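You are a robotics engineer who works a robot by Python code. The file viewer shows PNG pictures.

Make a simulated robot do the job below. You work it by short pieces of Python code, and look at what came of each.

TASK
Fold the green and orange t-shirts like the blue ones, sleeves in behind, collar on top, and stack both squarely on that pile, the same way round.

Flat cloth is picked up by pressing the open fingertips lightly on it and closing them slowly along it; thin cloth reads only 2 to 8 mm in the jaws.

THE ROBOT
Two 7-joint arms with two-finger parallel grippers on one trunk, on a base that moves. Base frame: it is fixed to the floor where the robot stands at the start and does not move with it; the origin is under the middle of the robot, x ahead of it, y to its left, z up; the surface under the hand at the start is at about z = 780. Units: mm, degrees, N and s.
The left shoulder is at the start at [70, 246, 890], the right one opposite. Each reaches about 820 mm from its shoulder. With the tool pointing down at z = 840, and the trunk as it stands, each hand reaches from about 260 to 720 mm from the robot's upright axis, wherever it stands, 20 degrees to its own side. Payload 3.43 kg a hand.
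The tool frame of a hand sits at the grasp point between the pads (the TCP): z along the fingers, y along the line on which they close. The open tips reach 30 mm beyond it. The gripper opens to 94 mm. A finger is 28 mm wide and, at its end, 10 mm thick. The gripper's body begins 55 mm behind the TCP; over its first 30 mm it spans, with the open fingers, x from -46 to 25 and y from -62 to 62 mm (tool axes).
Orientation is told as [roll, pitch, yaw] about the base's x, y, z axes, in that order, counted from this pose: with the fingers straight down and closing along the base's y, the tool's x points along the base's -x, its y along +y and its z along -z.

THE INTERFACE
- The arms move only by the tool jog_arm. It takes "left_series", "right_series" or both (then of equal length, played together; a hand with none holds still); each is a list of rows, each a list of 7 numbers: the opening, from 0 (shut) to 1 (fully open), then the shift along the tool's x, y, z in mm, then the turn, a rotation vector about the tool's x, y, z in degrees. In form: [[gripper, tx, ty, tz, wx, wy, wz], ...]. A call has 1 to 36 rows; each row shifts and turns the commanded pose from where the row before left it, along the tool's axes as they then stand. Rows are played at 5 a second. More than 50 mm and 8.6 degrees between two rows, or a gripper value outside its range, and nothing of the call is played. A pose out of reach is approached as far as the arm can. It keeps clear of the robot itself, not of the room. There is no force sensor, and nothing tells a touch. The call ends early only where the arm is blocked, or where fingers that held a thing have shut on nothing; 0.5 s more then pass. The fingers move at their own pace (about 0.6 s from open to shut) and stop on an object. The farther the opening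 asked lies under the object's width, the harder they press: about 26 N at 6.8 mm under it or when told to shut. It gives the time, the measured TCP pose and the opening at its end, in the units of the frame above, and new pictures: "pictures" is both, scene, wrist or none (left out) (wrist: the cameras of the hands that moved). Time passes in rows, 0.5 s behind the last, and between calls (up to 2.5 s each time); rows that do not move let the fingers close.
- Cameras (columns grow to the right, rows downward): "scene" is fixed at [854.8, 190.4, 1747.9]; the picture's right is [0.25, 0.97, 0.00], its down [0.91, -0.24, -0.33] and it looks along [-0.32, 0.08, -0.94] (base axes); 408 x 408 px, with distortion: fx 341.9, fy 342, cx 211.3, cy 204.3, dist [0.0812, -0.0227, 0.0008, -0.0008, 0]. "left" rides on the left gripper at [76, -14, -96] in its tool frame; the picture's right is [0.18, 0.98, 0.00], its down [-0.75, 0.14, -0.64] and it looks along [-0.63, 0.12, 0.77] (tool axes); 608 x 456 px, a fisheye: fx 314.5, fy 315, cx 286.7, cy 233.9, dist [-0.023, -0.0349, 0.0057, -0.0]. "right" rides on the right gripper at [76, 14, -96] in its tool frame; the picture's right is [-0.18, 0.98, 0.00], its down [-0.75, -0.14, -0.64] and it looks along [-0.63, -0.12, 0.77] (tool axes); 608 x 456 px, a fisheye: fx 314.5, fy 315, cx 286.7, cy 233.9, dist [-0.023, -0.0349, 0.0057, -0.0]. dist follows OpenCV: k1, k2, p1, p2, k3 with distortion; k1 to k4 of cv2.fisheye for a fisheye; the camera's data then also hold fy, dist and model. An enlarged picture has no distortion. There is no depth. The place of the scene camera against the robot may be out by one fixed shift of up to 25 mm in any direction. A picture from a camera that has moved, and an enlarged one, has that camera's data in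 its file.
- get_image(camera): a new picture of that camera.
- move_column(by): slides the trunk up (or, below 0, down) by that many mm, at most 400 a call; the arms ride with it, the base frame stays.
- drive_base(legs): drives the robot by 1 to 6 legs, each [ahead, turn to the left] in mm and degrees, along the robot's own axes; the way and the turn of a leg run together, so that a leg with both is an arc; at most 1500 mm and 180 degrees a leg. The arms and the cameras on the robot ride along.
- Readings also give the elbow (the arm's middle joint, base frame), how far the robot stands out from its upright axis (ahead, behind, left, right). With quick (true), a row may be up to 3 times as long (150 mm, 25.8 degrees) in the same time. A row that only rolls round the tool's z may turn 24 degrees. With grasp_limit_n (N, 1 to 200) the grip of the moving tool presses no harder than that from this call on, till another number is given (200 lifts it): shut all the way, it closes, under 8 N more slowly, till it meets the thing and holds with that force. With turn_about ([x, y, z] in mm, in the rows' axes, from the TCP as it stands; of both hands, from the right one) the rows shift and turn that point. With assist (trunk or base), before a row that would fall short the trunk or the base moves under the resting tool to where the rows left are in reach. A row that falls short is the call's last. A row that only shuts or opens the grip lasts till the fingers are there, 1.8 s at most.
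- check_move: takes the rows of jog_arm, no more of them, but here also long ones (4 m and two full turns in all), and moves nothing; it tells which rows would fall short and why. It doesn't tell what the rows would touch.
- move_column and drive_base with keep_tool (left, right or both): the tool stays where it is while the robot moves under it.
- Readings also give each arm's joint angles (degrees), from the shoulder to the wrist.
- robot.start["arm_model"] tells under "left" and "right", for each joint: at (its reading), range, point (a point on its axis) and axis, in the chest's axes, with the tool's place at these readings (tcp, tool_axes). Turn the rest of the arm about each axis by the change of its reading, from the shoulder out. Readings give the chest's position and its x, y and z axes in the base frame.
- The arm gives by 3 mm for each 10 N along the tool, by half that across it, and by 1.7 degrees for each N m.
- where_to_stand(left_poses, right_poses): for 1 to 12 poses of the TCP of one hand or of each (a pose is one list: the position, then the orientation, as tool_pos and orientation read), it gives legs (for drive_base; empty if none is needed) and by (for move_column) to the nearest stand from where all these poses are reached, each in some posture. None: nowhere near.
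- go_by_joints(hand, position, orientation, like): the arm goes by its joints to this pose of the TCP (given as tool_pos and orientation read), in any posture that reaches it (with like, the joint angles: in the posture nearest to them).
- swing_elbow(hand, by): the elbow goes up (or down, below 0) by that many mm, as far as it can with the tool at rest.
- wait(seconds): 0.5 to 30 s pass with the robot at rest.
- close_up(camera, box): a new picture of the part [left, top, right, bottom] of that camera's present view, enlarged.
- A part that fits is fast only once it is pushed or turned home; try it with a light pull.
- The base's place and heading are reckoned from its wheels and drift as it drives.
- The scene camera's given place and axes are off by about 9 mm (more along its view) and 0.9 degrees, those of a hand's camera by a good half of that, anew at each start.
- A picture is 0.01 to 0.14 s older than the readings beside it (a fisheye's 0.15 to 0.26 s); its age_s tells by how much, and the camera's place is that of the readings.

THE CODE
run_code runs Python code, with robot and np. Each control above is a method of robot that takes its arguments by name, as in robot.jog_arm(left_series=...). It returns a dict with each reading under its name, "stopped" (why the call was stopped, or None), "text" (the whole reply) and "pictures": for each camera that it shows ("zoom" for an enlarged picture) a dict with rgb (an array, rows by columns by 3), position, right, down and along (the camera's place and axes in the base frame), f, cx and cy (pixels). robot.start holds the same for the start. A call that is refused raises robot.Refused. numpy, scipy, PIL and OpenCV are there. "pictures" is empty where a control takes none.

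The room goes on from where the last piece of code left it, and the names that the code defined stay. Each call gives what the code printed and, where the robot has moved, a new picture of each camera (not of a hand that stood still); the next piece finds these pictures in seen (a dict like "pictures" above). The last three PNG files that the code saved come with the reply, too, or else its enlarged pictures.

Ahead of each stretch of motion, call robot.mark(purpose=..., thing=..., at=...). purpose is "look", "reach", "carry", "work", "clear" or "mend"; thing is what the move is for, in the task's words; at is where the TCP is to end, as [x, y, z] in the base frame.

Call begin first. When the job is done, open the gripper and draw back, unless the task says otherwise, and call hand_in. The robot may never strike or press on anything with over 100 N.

Request:
begin()

```text
The code runs in /workdir/runs/start0.
clock: 0.0
left_tool_pos: [480.1, 338.1, 1107.6]
left_orientation: [0.0, 0.0, 0.1]
left_finger_gap: 94.0
left_joint angles: [157.1, -8.7, -38.0, 52.8, 81.0, -146.5, 33.9]
left_elbow: [204.0, 221.0, 1147.0]
right_tool_pos: [352.4, -67.0, 1079.7]
right_orientation: [0.0, -0.1, 0.0]
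right_finger_gap: 94.0
right_joint angles: [155.0, 22.9, 74.6, 83.4, 94.2, 139.8, -171.5]
right_elbow: [195.0, -333.0, 1138.0]
trunk travel left (down, up): [-470.0, 370.0]
robot x, y, heading: [0.4, -2.8, -0.0]
stands out: [540.0, 270.0, 400.0, 410.0]
chest position: [0.1, -0.0, 889.6]
chest axes: [[1.0, 0.0, -0.0001], [0.0, 1.0, 0.0], [0.0001, 0.0, 1.0]]
at 0 s; pictures: scene, right, left
```

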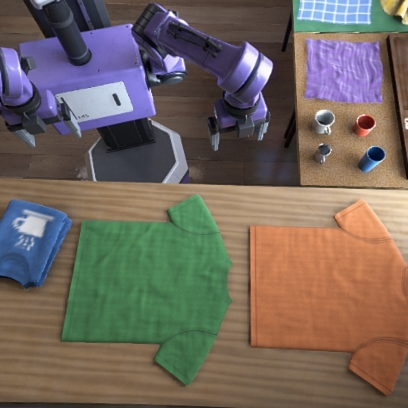

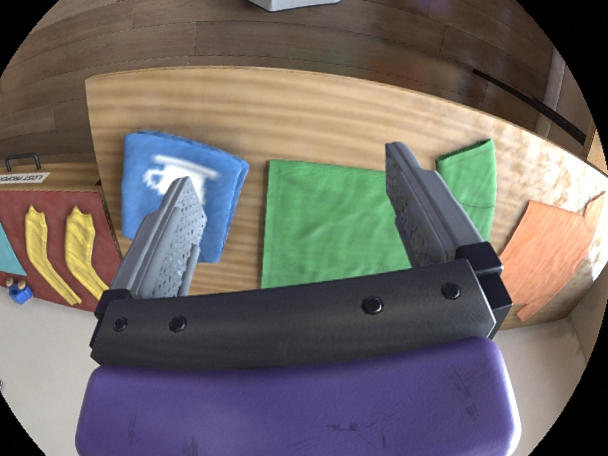

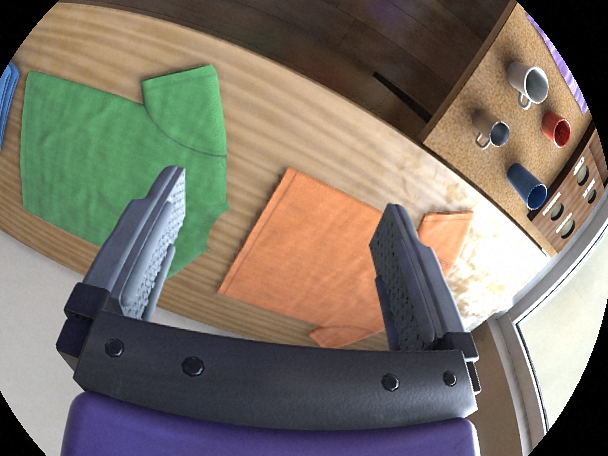

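```python
import json
s=robot.start
for k,v in s.items():
    if k not in('pictures','text'): print(k, v)
for c,p in s['pictures'].items():
    print(c,{k:(v if k!='rgb' else v.shape) for k,v in p.items()})
z1=robot.close_up(camera='scene',box=[0,180,110,300])
z2=robot.close_up(camera='scene',box=[40,180,260,400])
z3=robot.close_up(camera='scene',box=[208,185,408,405])
```

```text
stopped None
clock 0.0
left_tool_pos [480.1, 338.1, 1107.6]
left_orientation [0.0, 0.0, 0.1]
left_finger_gap 94.0
left_joint angles [157.1, -8.7, -38.0, 52.8, 81.0, -146.5, 33.9]
left_elbow [204.0, 221.0, 1147.0]
right_tool_pos [352.4, -67.0, 1079.7]
right_orientation [0.0, -0.1, 0.0]
right_finger_gap 94.0
right_joint angles [155.0, 22.9, 74.6, 83.4, 94.2, 139.8, -171.5]
right_elbow [195.0, -333.0, 1138.0]
trunk travel left (down, up) [-470.0, 370.0]
robot x, y, heading [0.4, -2.8, -0.0]
stands out [540.0, 270.0, 400.0, 410.0]
chest position [0.1, -0.0, 889.6]
chest axes [[1.0, 0.0, -0.0001], [0.0, 1.0, 0.0], [0.0001, 0.0, 1.0]]
arm_model {'left': {'at': [157.09, -8.68, -38.05, 52.76, 81.05, -146.5, 33.92], 'range': [[-66.0, 170.0], [-23.0, 147.0], [-147.0, 147.0], [2.0, 144.0], [-164.0, 164.0], [-164.0, 164.0], [-172.0, 172.0]], 'point': [[69.9, 177.0, 0.1], [69.9, 246.2, 0.1], [103.3, 233.1, 79.2], [203.9, 220.6, 257.2], [289.1, 248.2, 322.8], [480.0, 337.8, 408.2], [480.0, 337.8, 353.2]], 'axis': [[0.0, -1.0, 0.0], [-0.9212, 0.0, 0.3892], [-0.3847, 0.151, -0.9106], [-0.5215, 0.7785, 0.3494], [-0.8391, -0.3937, -0.3752], [-0.4817, -0.72, 0.4997], [0.0003, -0.0009, 1.0]], 'slides': [False, False, False, False, False, False, False], 'tcp': [479.9, 338.0, 218.2], 'tool_axes': [[-1.0, -0.0019, 0.0003], [-0.0019, 1.0, 0.0009], [-0.0003, 0.0009, -1.0]]}, 'right': {'at': [155.0, 22.9, 74.63, 83.4,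 94.18, 139.77, -171.54], 'range': [[-66.0, 170.0], [-23.0, 147.0], [-147.0, 147.0], [2.0, 144.0], [-164.0, 164.0], [-164.0, 164.0], [-172.0, 172.0]], 'point': [[69.9, -177.1, 0.1], [69.9, -246.3, 0.1], [103.7, -280.1, 72.6], [194.4, -332.7, 248.6], [251.7, -257.5, 306.9], [352.0, -67.0, 380.3], [352.0, -67.0, 325.3]], 'axis': [[0.0, -1.0, 0.0], [0.9064, 0.0, -0.4225], [0.3892, -0.3892, 0.8349], [-0.8304, 0.2441, 0.5009], [0.4408, 0.8376, 0.3226], [-0.1262, 0.8564, -0.5007], [0.0014, -0.0004, -1.0]], 'slides': [False, False, False, False, False, False, False], 'tcp': [352.2, -67.1, 190.3], 'tool_axes': [[-1.0, 0.0006, -0.0014], [0.0006, 1.0, -0.0004], [0.0014, -0.0004, -1.0]]}}
scene {'position': array([ 854.8,  190.4, 1747.9]), 'right': array([0.2498, 0.9683, 0.    ]), 'down': array([ 0.9143, -0.2359, -0.3293]), 'along': array([-0.3189,  0.0823, -0.9442]), 'f': 341.9, 'cx': 211.3, 'cy': 204.3, 'fy': 342.0, 'dist': array([ 0.0812, -0.0227,  0.0008, -0.0008,  0.    ]), 'model': 'radial', 'age_s': 0.027, 'rgb': (408, 408, 3)}
right {'position': array([ 276.5,  -52.2, 1175.9]), 'right': array([ 1.838e-01,  9.830e-01, -2.000e-04]), 'down': array([ 0.754 , -0.1409,  0.6417]), 'along': array([ 0.6306, -0.1182, -0.767 ]), 'f': 314.5, 'cx': 286.7, 'cy': 233.9, 'fy': 315.0, 'dist': array([-0.023 , -0.0349,  0.0057, -0.    ]), 'model': 'fisheye', 'age_s': 0.237, 'rgb': (456, 608, 3)}
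left {'position': array([ 402.7,  323.5, 1203.2]), 'right': array([-0.1869,  0.9824,  0.0013]), 'down': array([0.7545, 0.1427, 0.6406]), 'along': array([ 0.629 ,  0.1208, -0.7679]), 'f': 314.5, 'cx': 286.7, 'cy': 233.9, 'fy': 315.0, 'dist': array([-0.023 , -0.0349,  0.0057, -0.    ]), 'model': 'fisheye', 'age_s': 0.185, 'rgb': (456, 608, 3)}
at 0 s; pictures: 002_zoom.png, 003_zoom.png, 004_zoom.png
```

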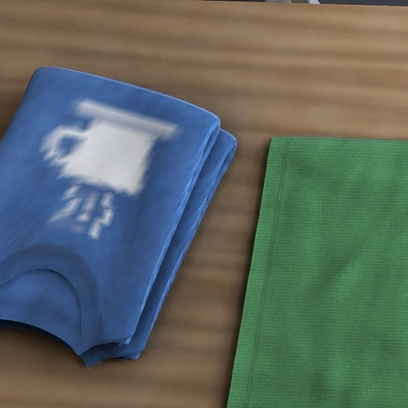

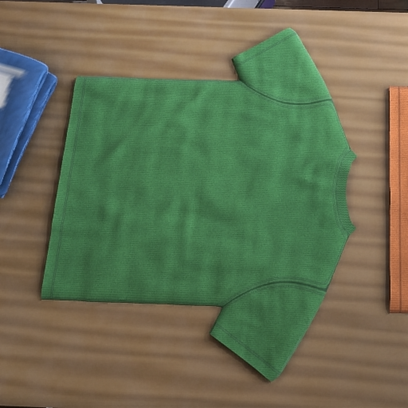

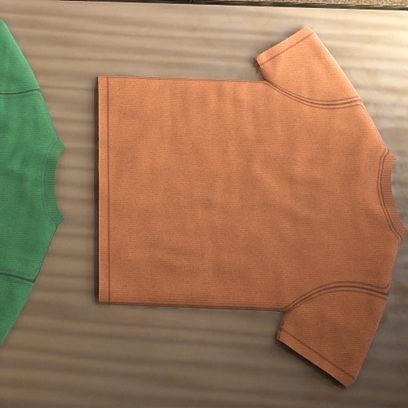

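```python
import cv2
from PIL import Image, ImageDraw
from scipy.spatial.transform import Rotation as Rot
def proj(p,P):
    P=np.asarray(P,float); sh=P.shape[:-1]; P=P.reshape(-1,3)
    d=P-p['position']
    R=np.stack([p['right'],p['down'],p['along']])
    c=d@R.T
    m=p.get('model'); k=p.get('dist')
    fy=p.get('fy',p['f'])
    if m=='fisheye':
        r=np.hypot(c[:,0],c[:,1]); th=np.arctan2(r,c[:,2])
        td=th*(1+k[0]*th**2+k[1]*th**4+k[2]*th**6+k[3]*th**8)
        x=c[:,0]/np.maximum(r,1e-9)*td; y=c[:,1]/np.maximum(r,1e-9)*td
        bad=th>1.35
        x[bad]=1e3
    else:
        x=c[:,0]/c[:,2]; y=c[:,1]/c[:,2]
        if k is not None and m is not None:
            r2=x*x+y*y; f=1+k[0]*r2+k[1]*r2**2+k[4]*r2**3
            x,y=x*f+2*k[2]*x*y+k[3]*(r2+2*x*x), y*f+k[2]*(r2+2*y*y)+2*k[3]*x*y
            x[r2>1.5]=1e3
        x[c[:,2]<=0]=1e3
    return np.stack([p['f']*x+p['cx'],fy*y+p['cy']],-1).reshape(sh+(2,))
def ray(p,uv):
    uv=np.asarray(uv,float).reshape(-1,1,2)
    K=np.array([[p['f'],0,p['cx']],[0,p.get('fy',p['f']),p['cy']],[0,0,1]])
    m=p.get('model')
    if m=='fisheye': n=cv2.fisheye.undistortPoints(uv,K,np.array(p['dist'],float))
    elif m is not None and p.get('dist') is not None: n=cv2.undistortPoints(uv,K,np.array(p['dist'],float))
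    else: n=cv2.undistortPoints(uv,K,None)
    n=n.reshape(-1,2)
    d=n[:,:1]*p['right']+n[:,1:]*p['down']+p['along']
    return d/np.linalg.norm(d,axis=1,keepdims=True)
def back(p,uv,z=780):
    d=ray(p,uv); t=(z-p['position'][2])/d[:,2]
    return p['position']+d*t[:,None]
def ortho(p,x0,x1,y0,y1,z=780,s=1.0,grid=50,name=None):
    # picture: right = +y, down = +x
    xs=np.arange(x0,x1,1/s); ys=np.arange(y0,y1,1/s)
    X,Y=np.meshgrid(xs,ys,indexing='ij')
    uv=proj(p,np.stack([X,Y,np.full_like(X,z)],-1)).astype(np.float32)
    im=cv2.remap(p['rgb'],uv[...,0],uv[...,1],cv2.INTER_CUBIC)
    if grid:
        ov=im.copy()
        for x in range(int(np.ceil(x0/grid))*grid,int(x1),grid):
            r=int(round((x-x0)*s)); cv2.line(ov,(0,r),(im.shape[1],r),(255,255,255),1)
        for y in range(int(np.ceil(y0/grid))*grid,int(y1),grid):
            c=int(round((y-y0)*s)); cv2.line(ov,(c,0),(c,im.shape[0]),(255,255,255),1)
        im=cv2.addWeighted(ov,0.3,im,0.7,0)
        g2=grid*2 if grid*s<50 else grid
        for x in range(int(np.ceil(x0/g2))*g2,int(x1),g2):
            cv2.putText(im,str(x),(2,int((x-x0)*s)-2),0,0.4,(255,255,0),1)
        for y in range(int(np.ceil(y0/g2))*g2,int(y1),g2):
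            cv2.putText(im,str(y),(int((y-y0)*s)+2,12),0,0.4,(255,255,0),1)
    if name: Image.fromarray(im).save(name)
    return im
P0=robot.start['pictures']
ortho(P0['scene'],200,1100,-650,900,s=0.8,name='o1.png')
ortho(P0['right'],200,1100,-650,900,s=0.8,name='o2.png')
ortho(P0['left'],200,1100,-450,1100,s=0.8,name='o3.png')
print({k:v for k,v in z1['pictures']['zoom'].items() if k!='rgb'})
```

```text
{'position': array([ 854.8,  190.4, 1747.9]), 'right': array([0.2498, 0.9683, 0.    ]), 'down': array([ 0.9143, -0.2359, -0.3293]), 'along': array([-0.3189,  0.0823, -0.9442]), 'f': 1177.2, 'cx': 710.4, 'cy': 82.9, 'age_s': 0.027}
at 0 s; pictures: o1.png, o2.png, o3.png
```

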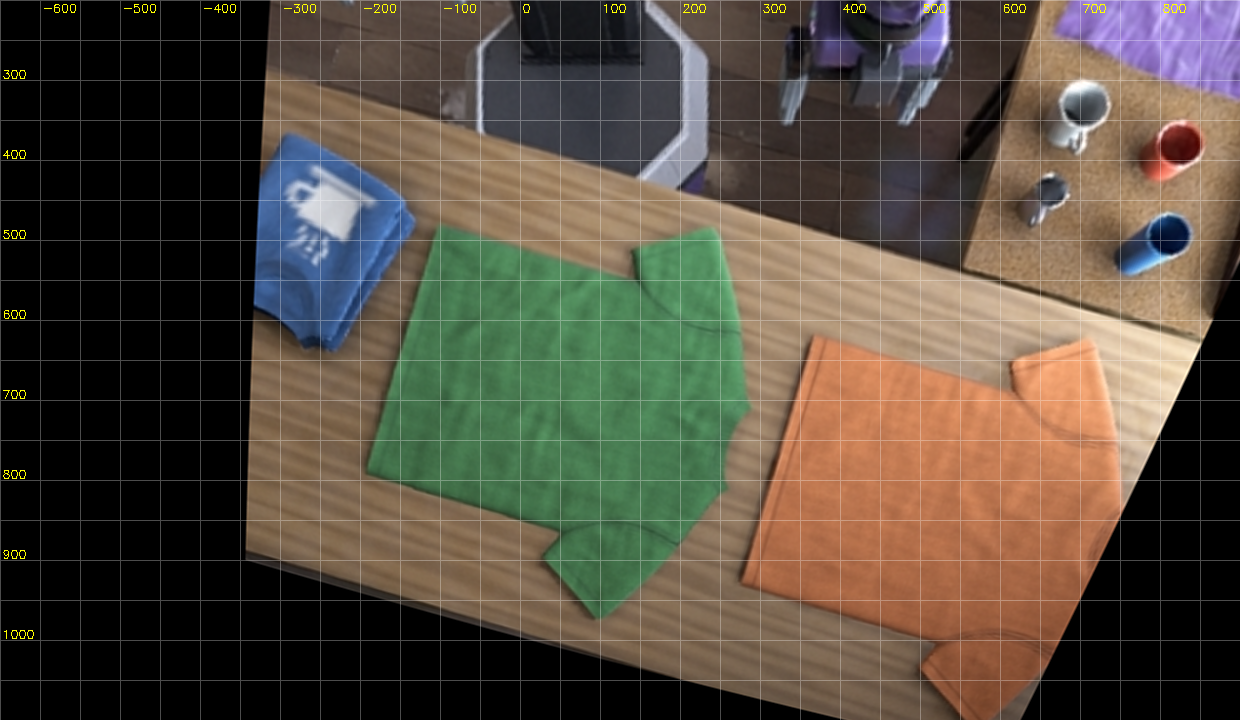

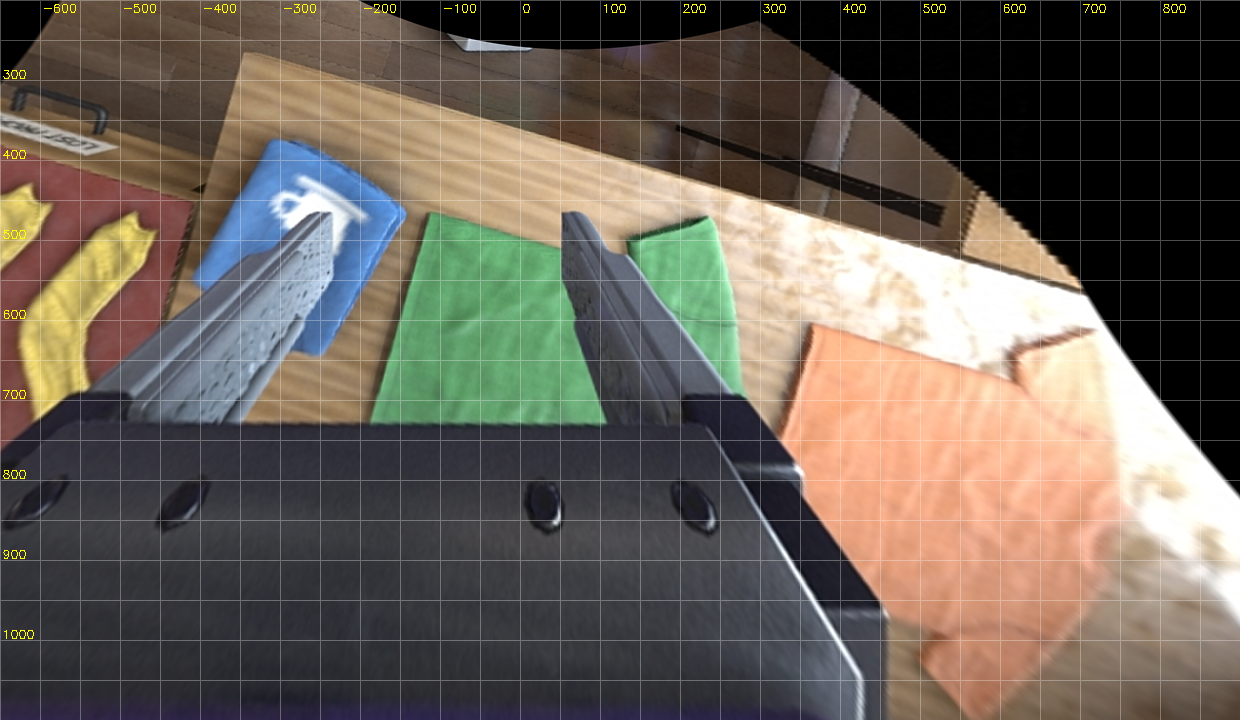

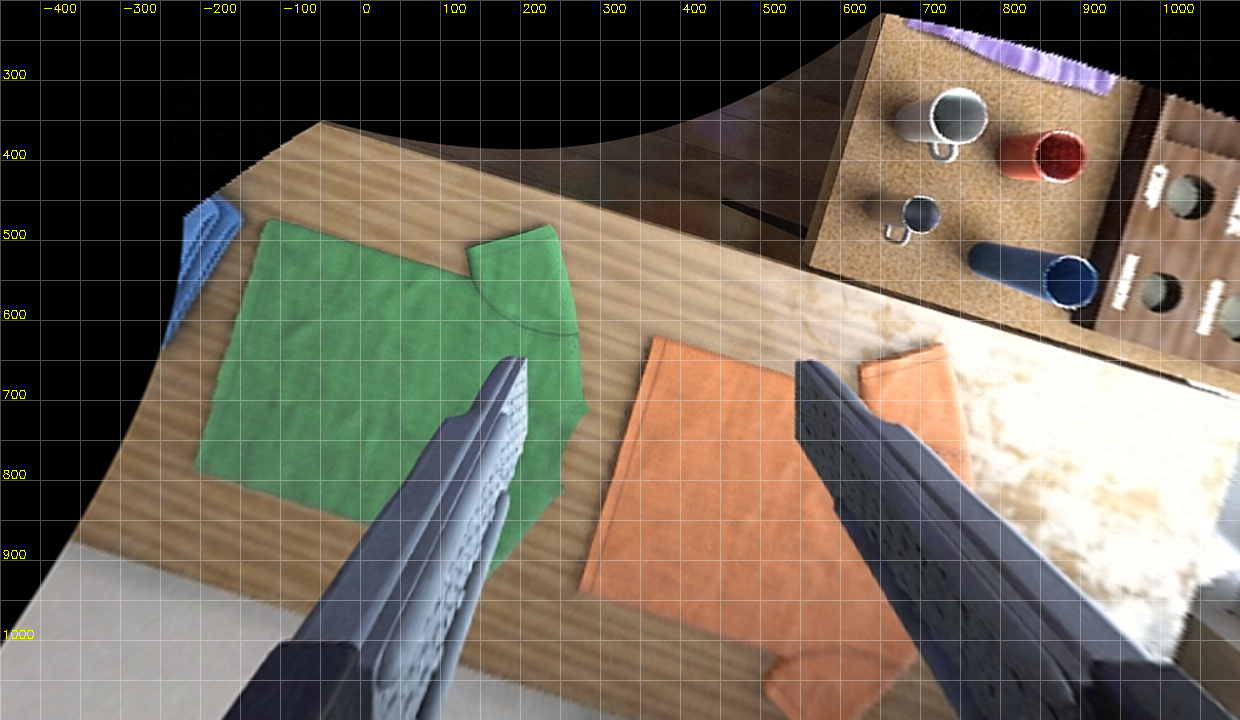

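```python
z4=robot.close_up(camera='right',box=[100,115,270,285])
z5=robot.close_up(camera='left',box=[0,40,120,160])
z6=robot.close_up(camera='scene',box=[0,0,230,230])
```

```text
at 0 s; pictures: 005_zoom.png, 006_zoom.png, 007_zoom.png
```

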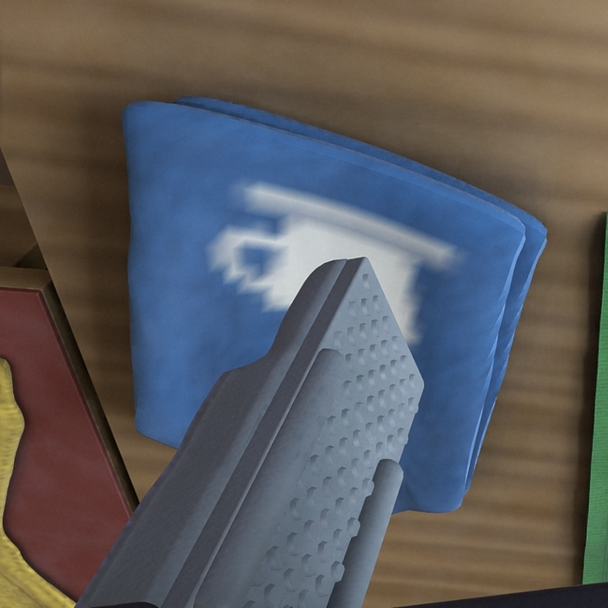

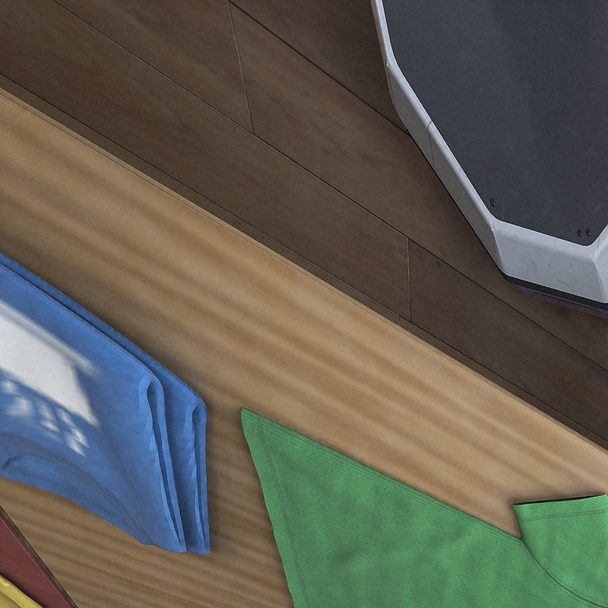

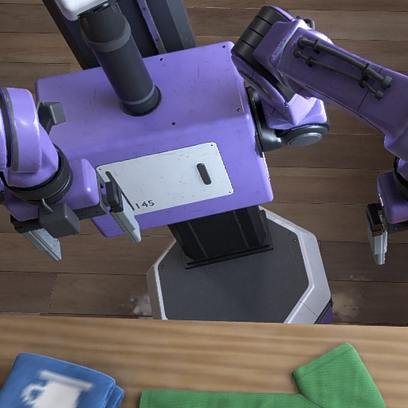

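```python
def zoom(cam,box):
    return robot.close_up(camera=cam,box=[int(b) for b in box])['pictures']['zoom']
def tiles(cam,boxes): return [zoom(cam,b) for b in boxes]
sc_t=tiles('scene',[[x,y,x+120,y+120] for x in (0,96,192,288) for y in (175,288)])
# table frame
TH=np.radians(16.0)
def setT(th):
    global EU,EV
    EU=np.array([np.sin(th),np.cos(th),0]); EV=np.array([np.cos(th),-np.sin(th),0])
setT(TH)
def T2B(v,u,z=780): return v*EV+u*EU+np.array([0,0,z])
def B2T(P): P=np.asarray(P,float); return np.stack([P@EV,P@EU,P[...,2]],-1)
def orthoT(ps,v0,v1,u0,u1,z=780,s=1.0,grid=50,name=None,al=0.3):
    if isinstance(ps,dict): ps=[ps]
    vs=np.arange(v0,v1,1/s); us=np.arange(u0,u1,1/s)
    V,U=np.meshgrid(vs,us,indexing='ij')
    P=V[...,None]*EV+U[...,None]*EU+np.array([0,0,z])
    im=np.zeros(V.shape+(3,),np.uint8); best=np.zeros(V.shape)
    for p in ps:
        uv=proj(p,P).astype(np.float32); h,w=p['rgb'].shape[:2]
        m=np.minimum(np.minimum(uv[...,0],w-1-uv[...,0]),np.minimum(uv[...,1],h-1-uv[...,1]))
        r=cv2.remap(p['rgb'],uv[...,0],uv[...,1],cv2.INTER_CUBIC)
        k=m>best; im[k]=r[k]; best[k]=m[k]
    if grid:
        ov=im.copy()
        for x in range(int(np.ceil(v0/grid))*grid,int(v1),grid):
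            r=int(round((x-v0)*s)); cv2.line(ov,(0,r),(im.shape[1],r),(255,255,255),1)
        for y in range(int(np.ceil(u0/grid))*grid,int(u1),grid):
            c=int(round((y-u0)*s)); cv2.line(ov,(c,0),(c,im.shape[0]),(255,255,255),1)
        im=cv2.addWeighted(ov,al,im,1-al,0)
        g2=grid*2 if grid*s<45 else grid
        for x in range(int(np.ceil(v0/g2))*g2,int(v1),g2):
            cv2.putText(im,str(x),(2,int((x-v0)*s)-2),0,0.4,(255,255,0),1)
        for y in range(int(np.ceil(u0/g2))*g2,int(u1),g2):
            cv2.putText(im,str(y),(int((y-u0)*s)+2,12),0,0.4,(255,255,0),1)
    if name: Image.fromarray(im).save(name)
    return im
orthoT(sc_t,320,1000,-250,1030,s=1.1,name='o1.png')
l_t=tiles('left',[[x,y,x+200,y+200] for x in (0,150,300) for y in (20,170)])
orthoT(l_t,320,1000,-250,1030,s=1.1,name='o2.png')
r_t=tiles('right',[[x,y,x+200,y+200] for x in (60,220,400) for y in (50,150)])
orthoT(r_t,320,1000,-300,980,s=1.1,name='o3.png');
```

```text
at 0 s; pictures: o1.png, o2.png, o3.png
```

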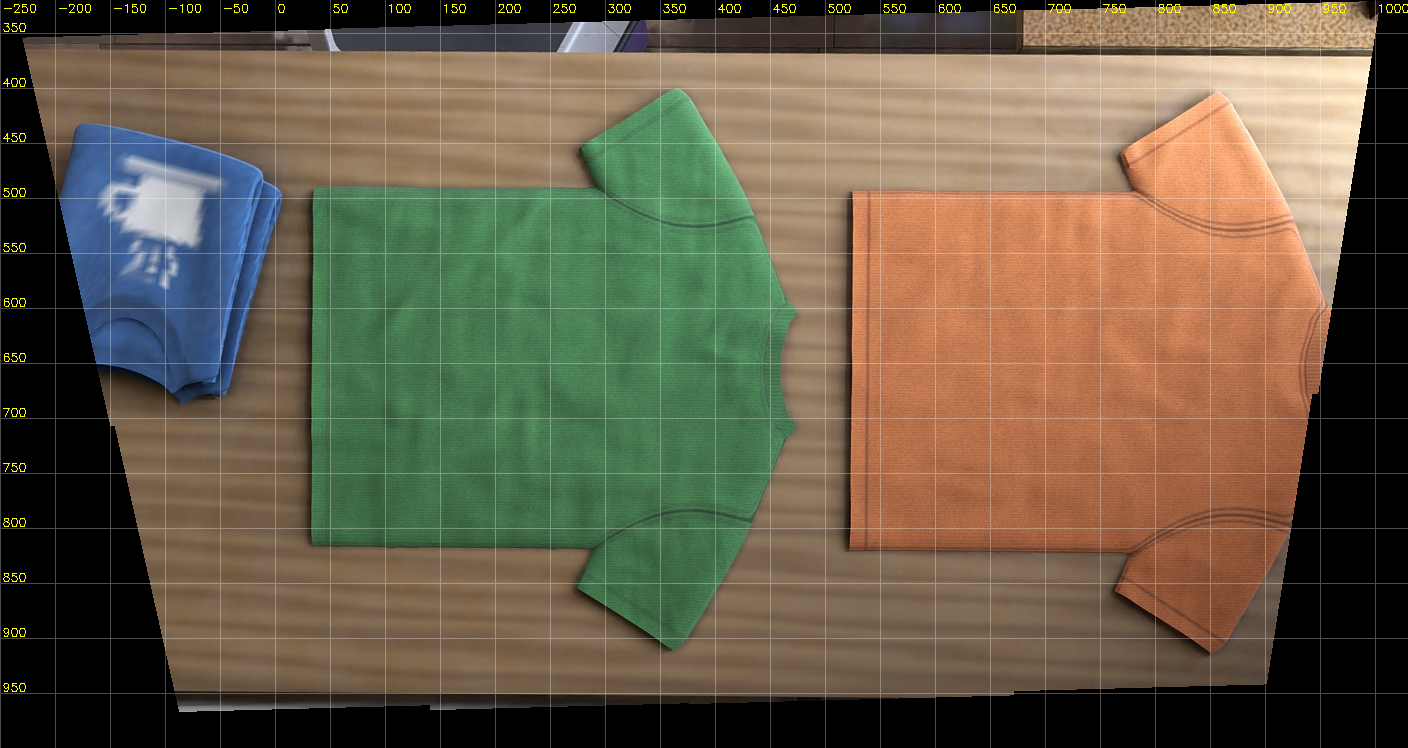

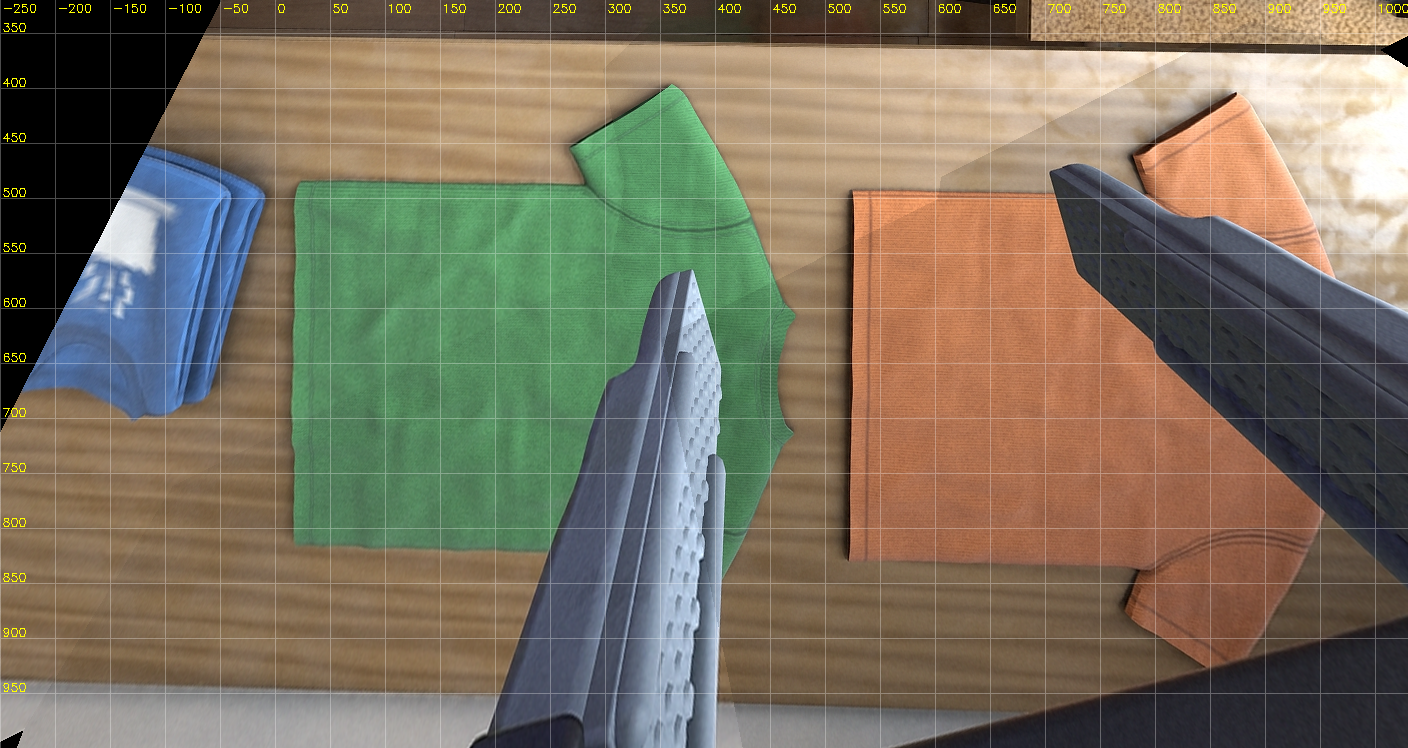

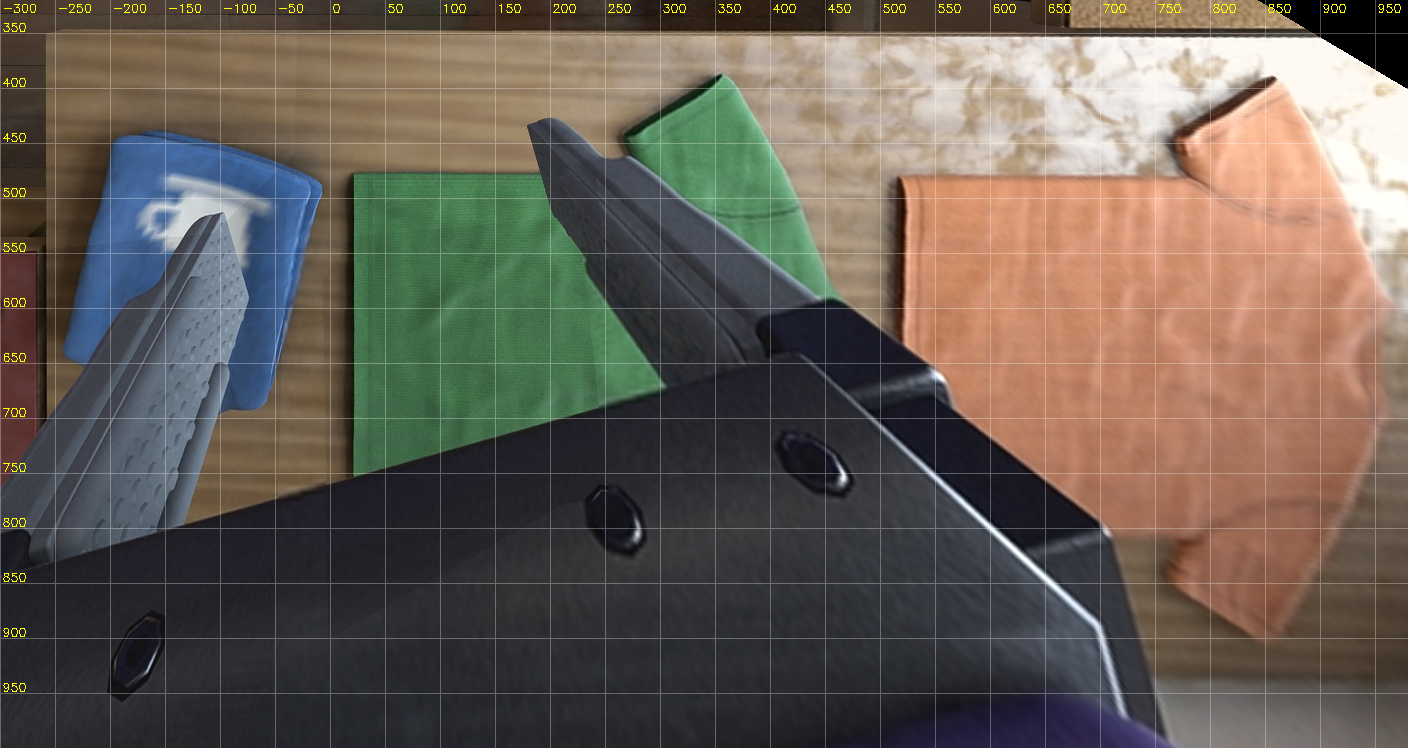

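```python
a=zoom('right',[425,130,505,210]); b=zoom('left',[130,55,230,155]); c=zoom('left',[0,55,70,160])
```

```text
at 0 s; pictures: 028_zoom.png, 029_zoom.png, 030_zoom.png
```

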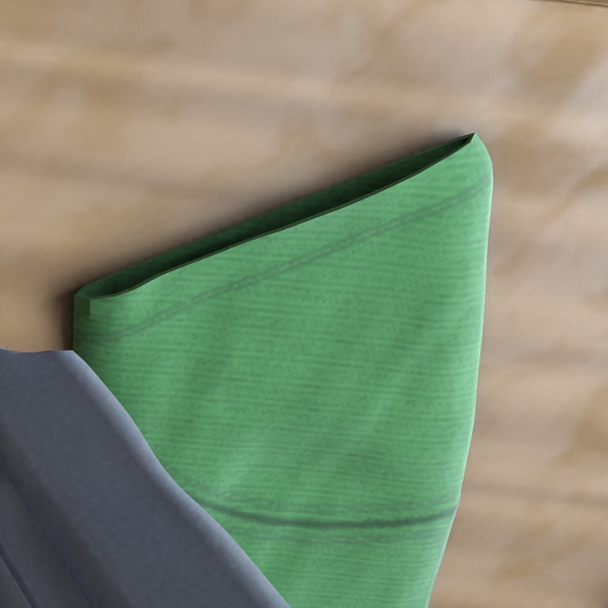

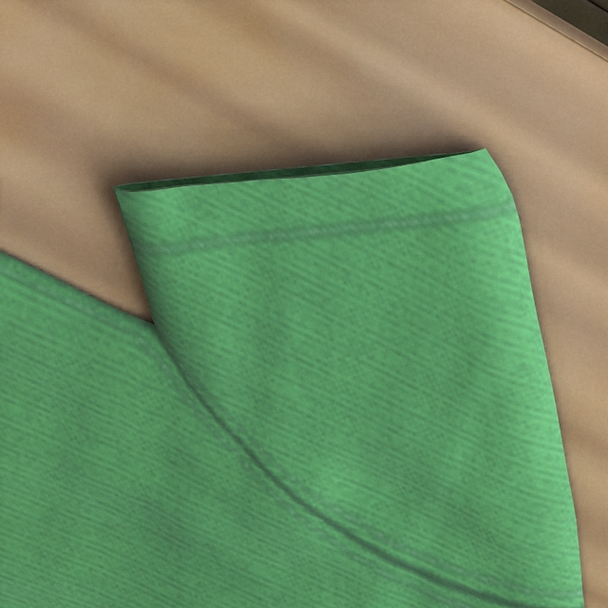

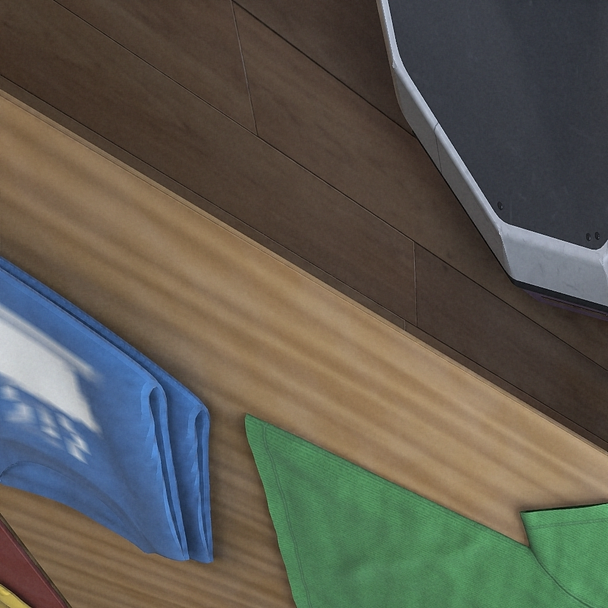

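```python
p=z6['pictures']['zoom']
def aty(p,uv,y):
    d=ray(p,uv)[0]; t=(y-p['position'][1])/d[1]; return p['position']+t*d
for nm,a_,b_ in [('front bottom',(110,238),(273,198)),('col foot',(186,268),(273,248)),('base back',(150,270),(305,215))]:
    for z in ([700,750,800,850] if nm=='front bottom' else [200,250,300,350]):
        print(nm,z,back(p,[a_,b_],z).round().tolist())
a=zoom('scene',[0,0,200,200])
Image.fromarray(a['rgb']).resize((1000,1000),Image.BICUBIC).save('o1.png')
p=P0['right']
print([ (z,back(p,[(272,11),(338,3)],z).round().tolist()) for z in (0,100,200,300)])
```

```text
front bottom 700 [[131.0, -146.0, 700.0], [121.0, 176.0, 700.0]]
front bottom 750 [[165.0, -130.0, 750.0], [156.0, 176.0, 750.0]]
front bottom 800 [[200.0, -114.0, 800.0], [191.0, 177.0, 800.0]]
front bottom 850 [[234.0, -98.0, 850.0], [226.0, 178.0, 850.0]]
col foot 200 [[-66.0, -112.0, 200.0], [-67.0, 136.0, 200.0]]
col foot 250 [[-36.0, -102.0, 250.0], [-37.0, 138.0, 250.0]]
col foot 300 [[-6.0, -93.0, 300.0], [-8.0, 139.0, 300.0]]
col foot 350 [[23.0, -83.0, 350.0], [22.0, 141.0, 350.0]]
base back 200 [[-85.0, -210.0, 200.0], [-150.0, 247.0, 200.0]]
base back 250 [[-54.0, -197.0, 250.0], [-117.0, 245.0, 250.0]]
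base back 300 [[-24.0, -184.0, 300.0], [-85.0, 243.0, 300.0]]
base back 350 [[6.0, -171.0, 350.0], [-53.0, 241.0, 350.0]]
[(0, [[236.0, -97.0, 0.0], [239.0, 138.0, 0.0]]), (100, [[240.0, -93.0, 100.0], [242.0, 122.0, 100.0]]), (200, [[243.0, -90.0, 200.0], [245.0, 106.0, 200.0]]), (300, [[246.0, -86.0, 300.0], [248.0, 89.0, 300.0]])]
at 0 s; pictures: o1.png
```

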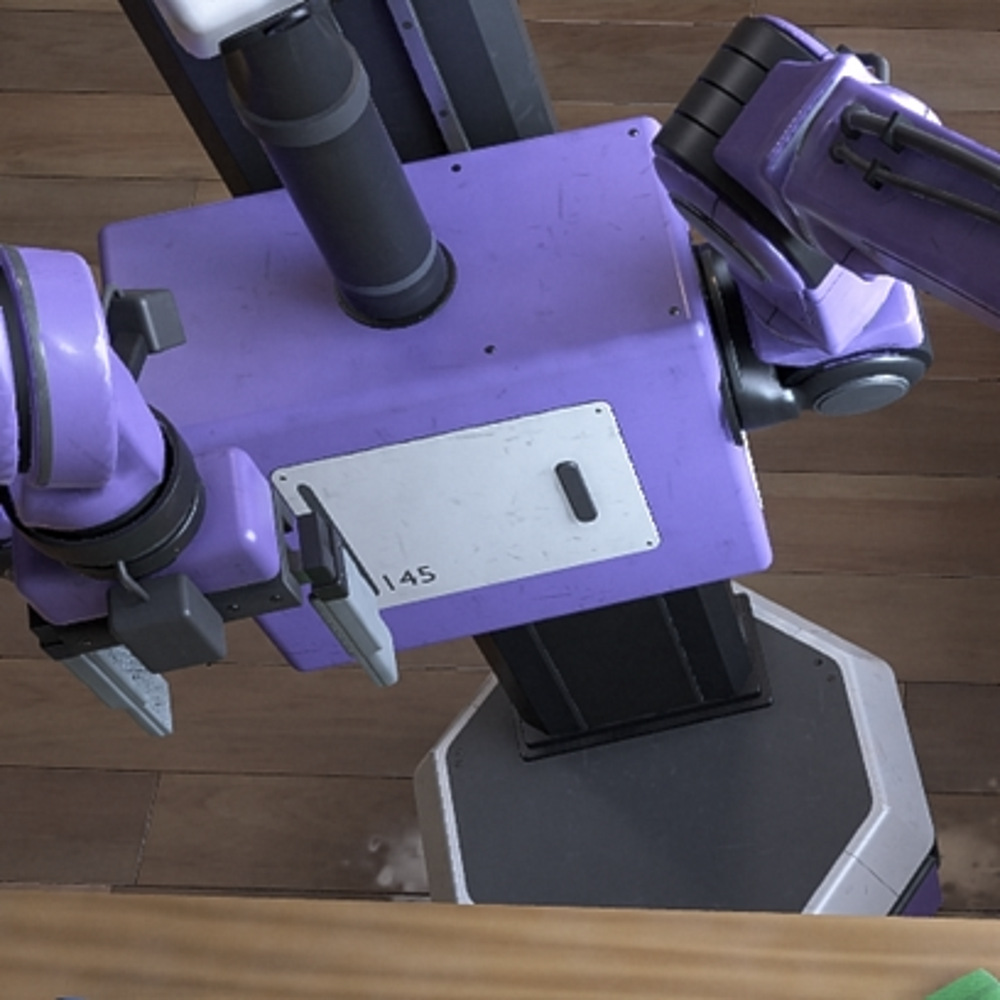

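```python
def tri(obs):
    A=np.zeros((3,3)); b=np.zeros(3); L=[]
    for p,uv in obs:
        d=ray(p,uv)[0]; M=np.eye(3)-np.outer(d,d); A+=M; b+=M@p['position']; L.append((M,p['position']))
    X=np.linalg.solve(A,b)
    return X,[round(float(np.linalg.norm(M@(X-o))),1) for M,o in L]
Z1=z1['pictures']['zoom'];Z4=z4['pictures']['zoom'];Z5=z5['pictures']['zoom']
for nm,o in [('G1',[(Z1,(272,137)),(Z4,(604,212)),(Z5,(243,408))]),
             ('top near left',[(Z1,(218,116)),(Z4,(522,220)),(Z5,(152,376))]),
             ('top near right',[(Z1,(38,69)),(Z4,(128,104))]),
             ('cup saucer L',[(Z1,(178,129)),(Z4,(458,256)),(Z5,(88,372))]),
             ('top far left',[(Z1,(130,342)),(Z4,(459,509)),(Z5,(158,545))]),
             ('low near left',[(Z1,(235,138)),(Z4,(545,232)),(Z5,(203,400))]),
             ]:
    X,e=tri(o); print(nm,B2T(X).round(1),e)
AM=robot.start['arm_model']
def fk(side,q):
    m=AM[side]; R=np.eye(3); t=np.zeros(3); pts=[]
    for i in range(7):
        a=np.array(m['axis'][i]); a=a/np.linalg.norm(a); p=np.array(m['point'][i])
        pts.append(R@p+t)
        Ri=Rot.from_rotvec(a*np.radians(q[i]-m['at'][i])).as_matrix()
        t=R@(p-Ri@p)+t; R=R@Ri
    return R@np.array(m['tcp'])+t, R@np.array(m['tool_axes']).T, pts
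for sd in ('left','right'):
    p,R,pts=fk(sd,AM[sd]['at']); print(sd,np.linalg.norm(pts[3]-pts[1]),np.linalg.norm(pts[5]-pts[3]),np.linalg.norm(p-pts[5]))
    print([ (e,round(np.linalg.norm(fk(sd,[0,0,0,e,0,0,0])[2][5]-fk(sd,[0,0,0,e,0,0,0])[2][1]))) for e in (2,20,50,100,144)])
    print(fk(sd,[0]*7)[0].round(),fk(sd,[0]*7)[1].round(2))
```

```text
G1 [485.7  22.7 770.4] [8.4, 4.7, 6.8]
top near left [478.6 -13.  801.7] [7.9, 6.1, 6.7]
top near right [ 438.  -179.3  792.1] [7.1, 7.1]
cup saucer L [492.9 -40.4 815.8] [10.2, 6.8, 8.4]
top far left [661.6 -52.5 811.1] [14.6, 4.1, 14.3]
low near left [492.1  -4.1 780. ] [7.3, 4.6, 4.3]
left 291.0528646139735 335.80954423601486 190.00013157890183
[(2, 625), (20, 625), (50, 591), (100, 448), (144, 253)]
[  70.  246. -814.] [[-1.  0. -0.]
 [ 0.  1. -0.]
 [ 0. -0. -1.]]
right 291.0626393063871 335.826056165986 190.00013157890183
[(2, 625), (20, 625), (50, 591), (100, 448), (144, 253)]
[  70. -246. -814.] [[-1.  0.  0.]
 [ 0.  1. -0.]
 [-0. -0. -1.]]
at 0 s; pictures: none, as the robot has not moved
```

```python
from scipy.optimize import least_squares
R0=np.diag([-1.,1,-1])
def Rz(a): return Rot.from_euler('z',a,degrees=True).as_matrix()
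def Ry(a): return Rot.from_euler('y',a,degrees=True).as_matrix()
def Rx(a): return Rot.from_euler('x',a,degrees=True).as_matrix()
def ori2R(o): return Rot.from_euler('xyz',o,degrees=True).as_matrix()@R0
def R2ori(R): return Rot.from_matrix(R@R0).as_euler('xyz',degrees=True)
def RT(yaw=0,fwd=0,side=0):
    # tool axes in the table frame (v,u,z): fwd = fingers lean to the hand's own front, side = to its left
    return Rz(yaw)@Ry(-fwd)@Rx(side)@R0
def ik(side,p,R,q0):
    rg=np.array(AM[side]['range']); q0=np.clip(q0,rg[:,0]+4,rg[:,1]-4)
    def f(q):
        pp,RR,_=fk(side,q)
        return np.r_[pp-p,Rot.from_matrix(RR@R.T).as_rotvec()*300,(q-q0)*0.003]
    r=least_squares(f,q0,bounds=(rg[:,0]+3,rg[:,1]-3),max_nfev=60)
    return r.x,np.linalg.norm(r.fun[:6])
def wristdist(side,tip,R,stand):
    v,u,hd,h=stand
    w=np.array(tip)-R[:,2]*220
    sh=np.array([v,u,h])+Rz(hd)@np.array([70,246 if side=='left' else -246,0])
    return np.linalg.norm(w-sh)
tests=[('far sleeve','left',(885,345,780),RT(0,15)),('far hem','right',(798,55,780),RT(0,15)),
('near sleeve','left',(410,345,780),RT(0,0)),('near hem','right',(498,55,780),RT(0,0)),
('near end','left',(712,345,795),RT(0,-30)),('near end','right',(620,55,795),RT(0,-30)),
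('sh far','left',(715,425,780),RT(0,0)),('sh near','right',(580,425,780),RT(0,0)),
('hem far','left',(715,40,790),RT(0,0)),('hem near','right',(580,40,790),RT(0,0)),
('pile L','left',(665,-75,830),RT(0,15)),('pile R','right',(630,-210,830),RT(0,15)),
('orange hem L','left',(760,545,780),RT(0,0)),('orange hem R','right',(530,545,780),RT(0,10,25))]
for stand in [(160,200,0,1050),(185,200,0,1050),(185,170,0,1080)]:
    print(stand,[(n,round(wristdist(s_,t,R,stand))) for n,s_,t,R in tests])
```

```text
(160, 200, 0, 1050) [('far sleeve', 609), ('far hem', 524), ('near sleeve', 212), ('near hem', 291), ('near end', 604), ('near end', 514), ('sh far', 488), ('sh near', 589), ('hem far', 634), ('hem near', 363), ('pile L', 644), ('pile R', 380), ('orange hem L', 541), ('orange hem R', 569)]
(185, 200, 0, 1050) [('far sleeve', 585), ('far hem', 500), ('near sleeve', 192), ('near hem', 268), ('near end', 580), ('near end', 490), ('sh far', 463), ('sh near', 574), ('hem far', 615), ('hem near', 339), ('pile L', 629), ('pile R', 358), ('orange hem L', 517), ('orange hem R', 558)]
(185, 170, 0, 1080) [('far sleeve', 584), ('far hem', 511), ('near sleeve', 188), ('near hem', 287), ('near end', 579), ('near end', 502), ('sh far', 467), ('sh near', 603), ('hem far', 598), ('hem near', 352), ('pile L', 606), ('pile R', 347), ('orange hem L', 527), ('orange hem R', 589)]
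at 0 s; pictures: none, as the robot has not moved
```

```python
def show(r):
    for k in ('stopped','clock','left_tool_pos','left_orientation','left_finger_gap','left_joint angles','left_elbow','right_tool_pos','right_orientation','right_finger_gap','right_joint angles','right_elbow','robot x, y, heading','chest position'):
        if k in r: print(k,r[k])
tg=T2B(165,200)[:2]-np.array([0.4,-2.8]); a=np.degrees(np.arctan2(tg[1],tg[0])); d=np.hypot(*tg)
print(a,d)
robot.mark(purpose='reach',thing='green t-shirt',at=T2B(880,345,900).tolist())
r=robot.move_column(by=180,keep_tool='both'); show(r)
r=robot.drive_base(legs=[[0,float(a)],[float(d),0],[0,float(-16-a)]]); show(r); print(r['text'])
LAST=r
```

```text
35.034756500143516 260.5454579567286
stopped None
clock 1.6
left_tool_pos [480.4, 338.1, 1107.2]
left_orientation [0.0, 0.0, 0.1]
left_finger_gap 94.0
left_joint angles [156.5, -18.2, -44.6, 71.1, 74.8, -127.2, 12.5]
left_elbow [201.0, 176.0, 1204.0]
right_tool_pos [352.8, -67.1, 1079.4]
right_orientation [0.0, -0.1, 0.0]
right_finger_gap 94.0
right_joint angles [148.3, 28.7, 78.3, 96.8, 97.1, 127.2, -157.0]
right_elbow [216.0, -360.0, 1179.0]
robot x, y, heading [0.4, -2.8, -0.0]
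chest position [0.1, -0.0, 953.8]
stopped None
clock 8.7
left_tool_pos [763.2, 338.7, 1107.7]
left_orientation [0.1, 0.0, -16.1]
left_finger_gap 94.0
left_joint angles [160.7, -13.5, -35.7, 71.2, 65.1, -123.5, 15.2]
left_elbow [442.0, 284.0, 1216.0]
right_tool_pos [527.6, -14.4, 1079.6]
right_orientation [0.0, -0.1, -16.2]
right_finger_gap 94.0
right_joint angles [148.3, 28.7, 78.3, 96.8, 97.1, 127.2, -156.9]
right_elbow [315.0, -258.0, 1179.0]
robot x, y, heading [203.8, 148.9, -16.3]
chest position [208.0, 148.2, 954.1]
clock: 8.7
left_tool_pos: [763.2, 338.7, 1107.7]
left_orientation: [0.1, 0.0, -16.1]
left_finger_gap: 94.0
left_joint angles: [160.7, -13.5, -35.7, 71.2, 65.1, -123.5, 15.2]
left_elbow: [442.0, 284.0, 1216.0]
right_tool_pos: [527.6, -14.4, 1079.6]
right_orientation: [0.0, -0.1, -16.2]
right_finger_gap: 94.0
right_joint angles: [148.3, 28.7, 78.3, 96.8, 97.1, 127.2, -156.9]
right_elbow: [315.0, -258.0, 1179.0]
trunk travel left (down, up): [-534.0, 306.0]
robot x, y, heading: [203.8, 148.9, -16.3]
stands out: [530.0, 270.0, 400.0, 430.0]
chest position: [208.0, 148.2, 954.1]
chest axes: [[0.9602, -0.2792, -0.0001], [0.2792, 0.9602, 0.0003], [0.0001, -0.0003, 1.0]]
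at 9 s; pictures: scene, right, left
```

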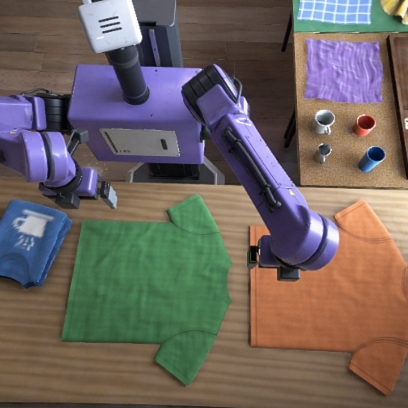

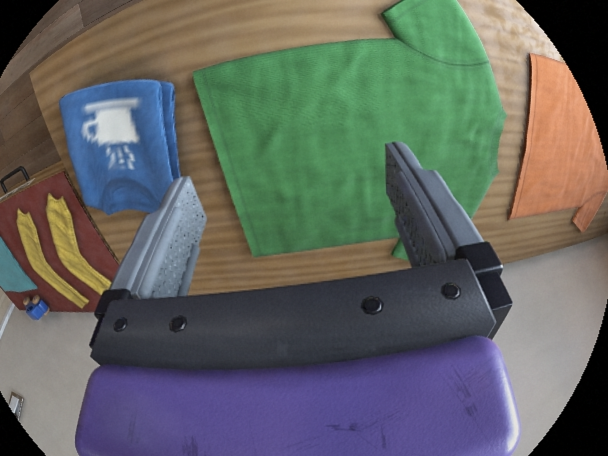

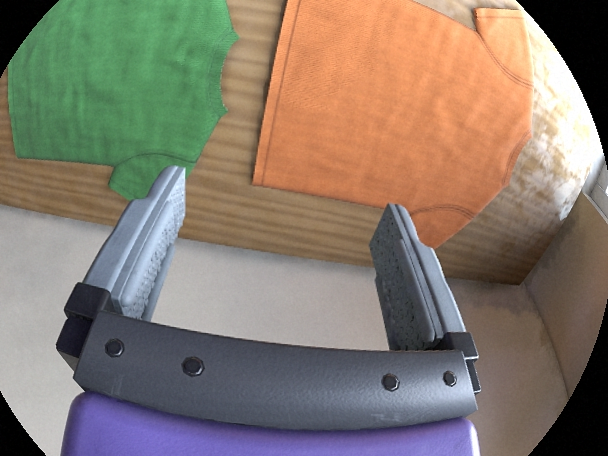

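```python
P1={k:v for k,v in seen.items()}
r1_t=tiles('right',[[x,y,x+200,y+200] for x in (30,190,350) for y in (0,100)])
l1_t=tiles('left',[[x,y,x+200,y+200] for x in (0,160,320,400) for y in (0,100)])
Z7=zoom('right',[50,70,200,220]); Image.fromarray(Z7['rgb']).save('o3.png')
orthoT(r1_t,320,1000,-300,980,s=1.1,name='o1.png')
orthoT(l1_t,320,1000,-250,1030,s=1.1,name='o2.png');
```

```text
at 9 s; pictures: o3.png, o1.png, o2.png
```

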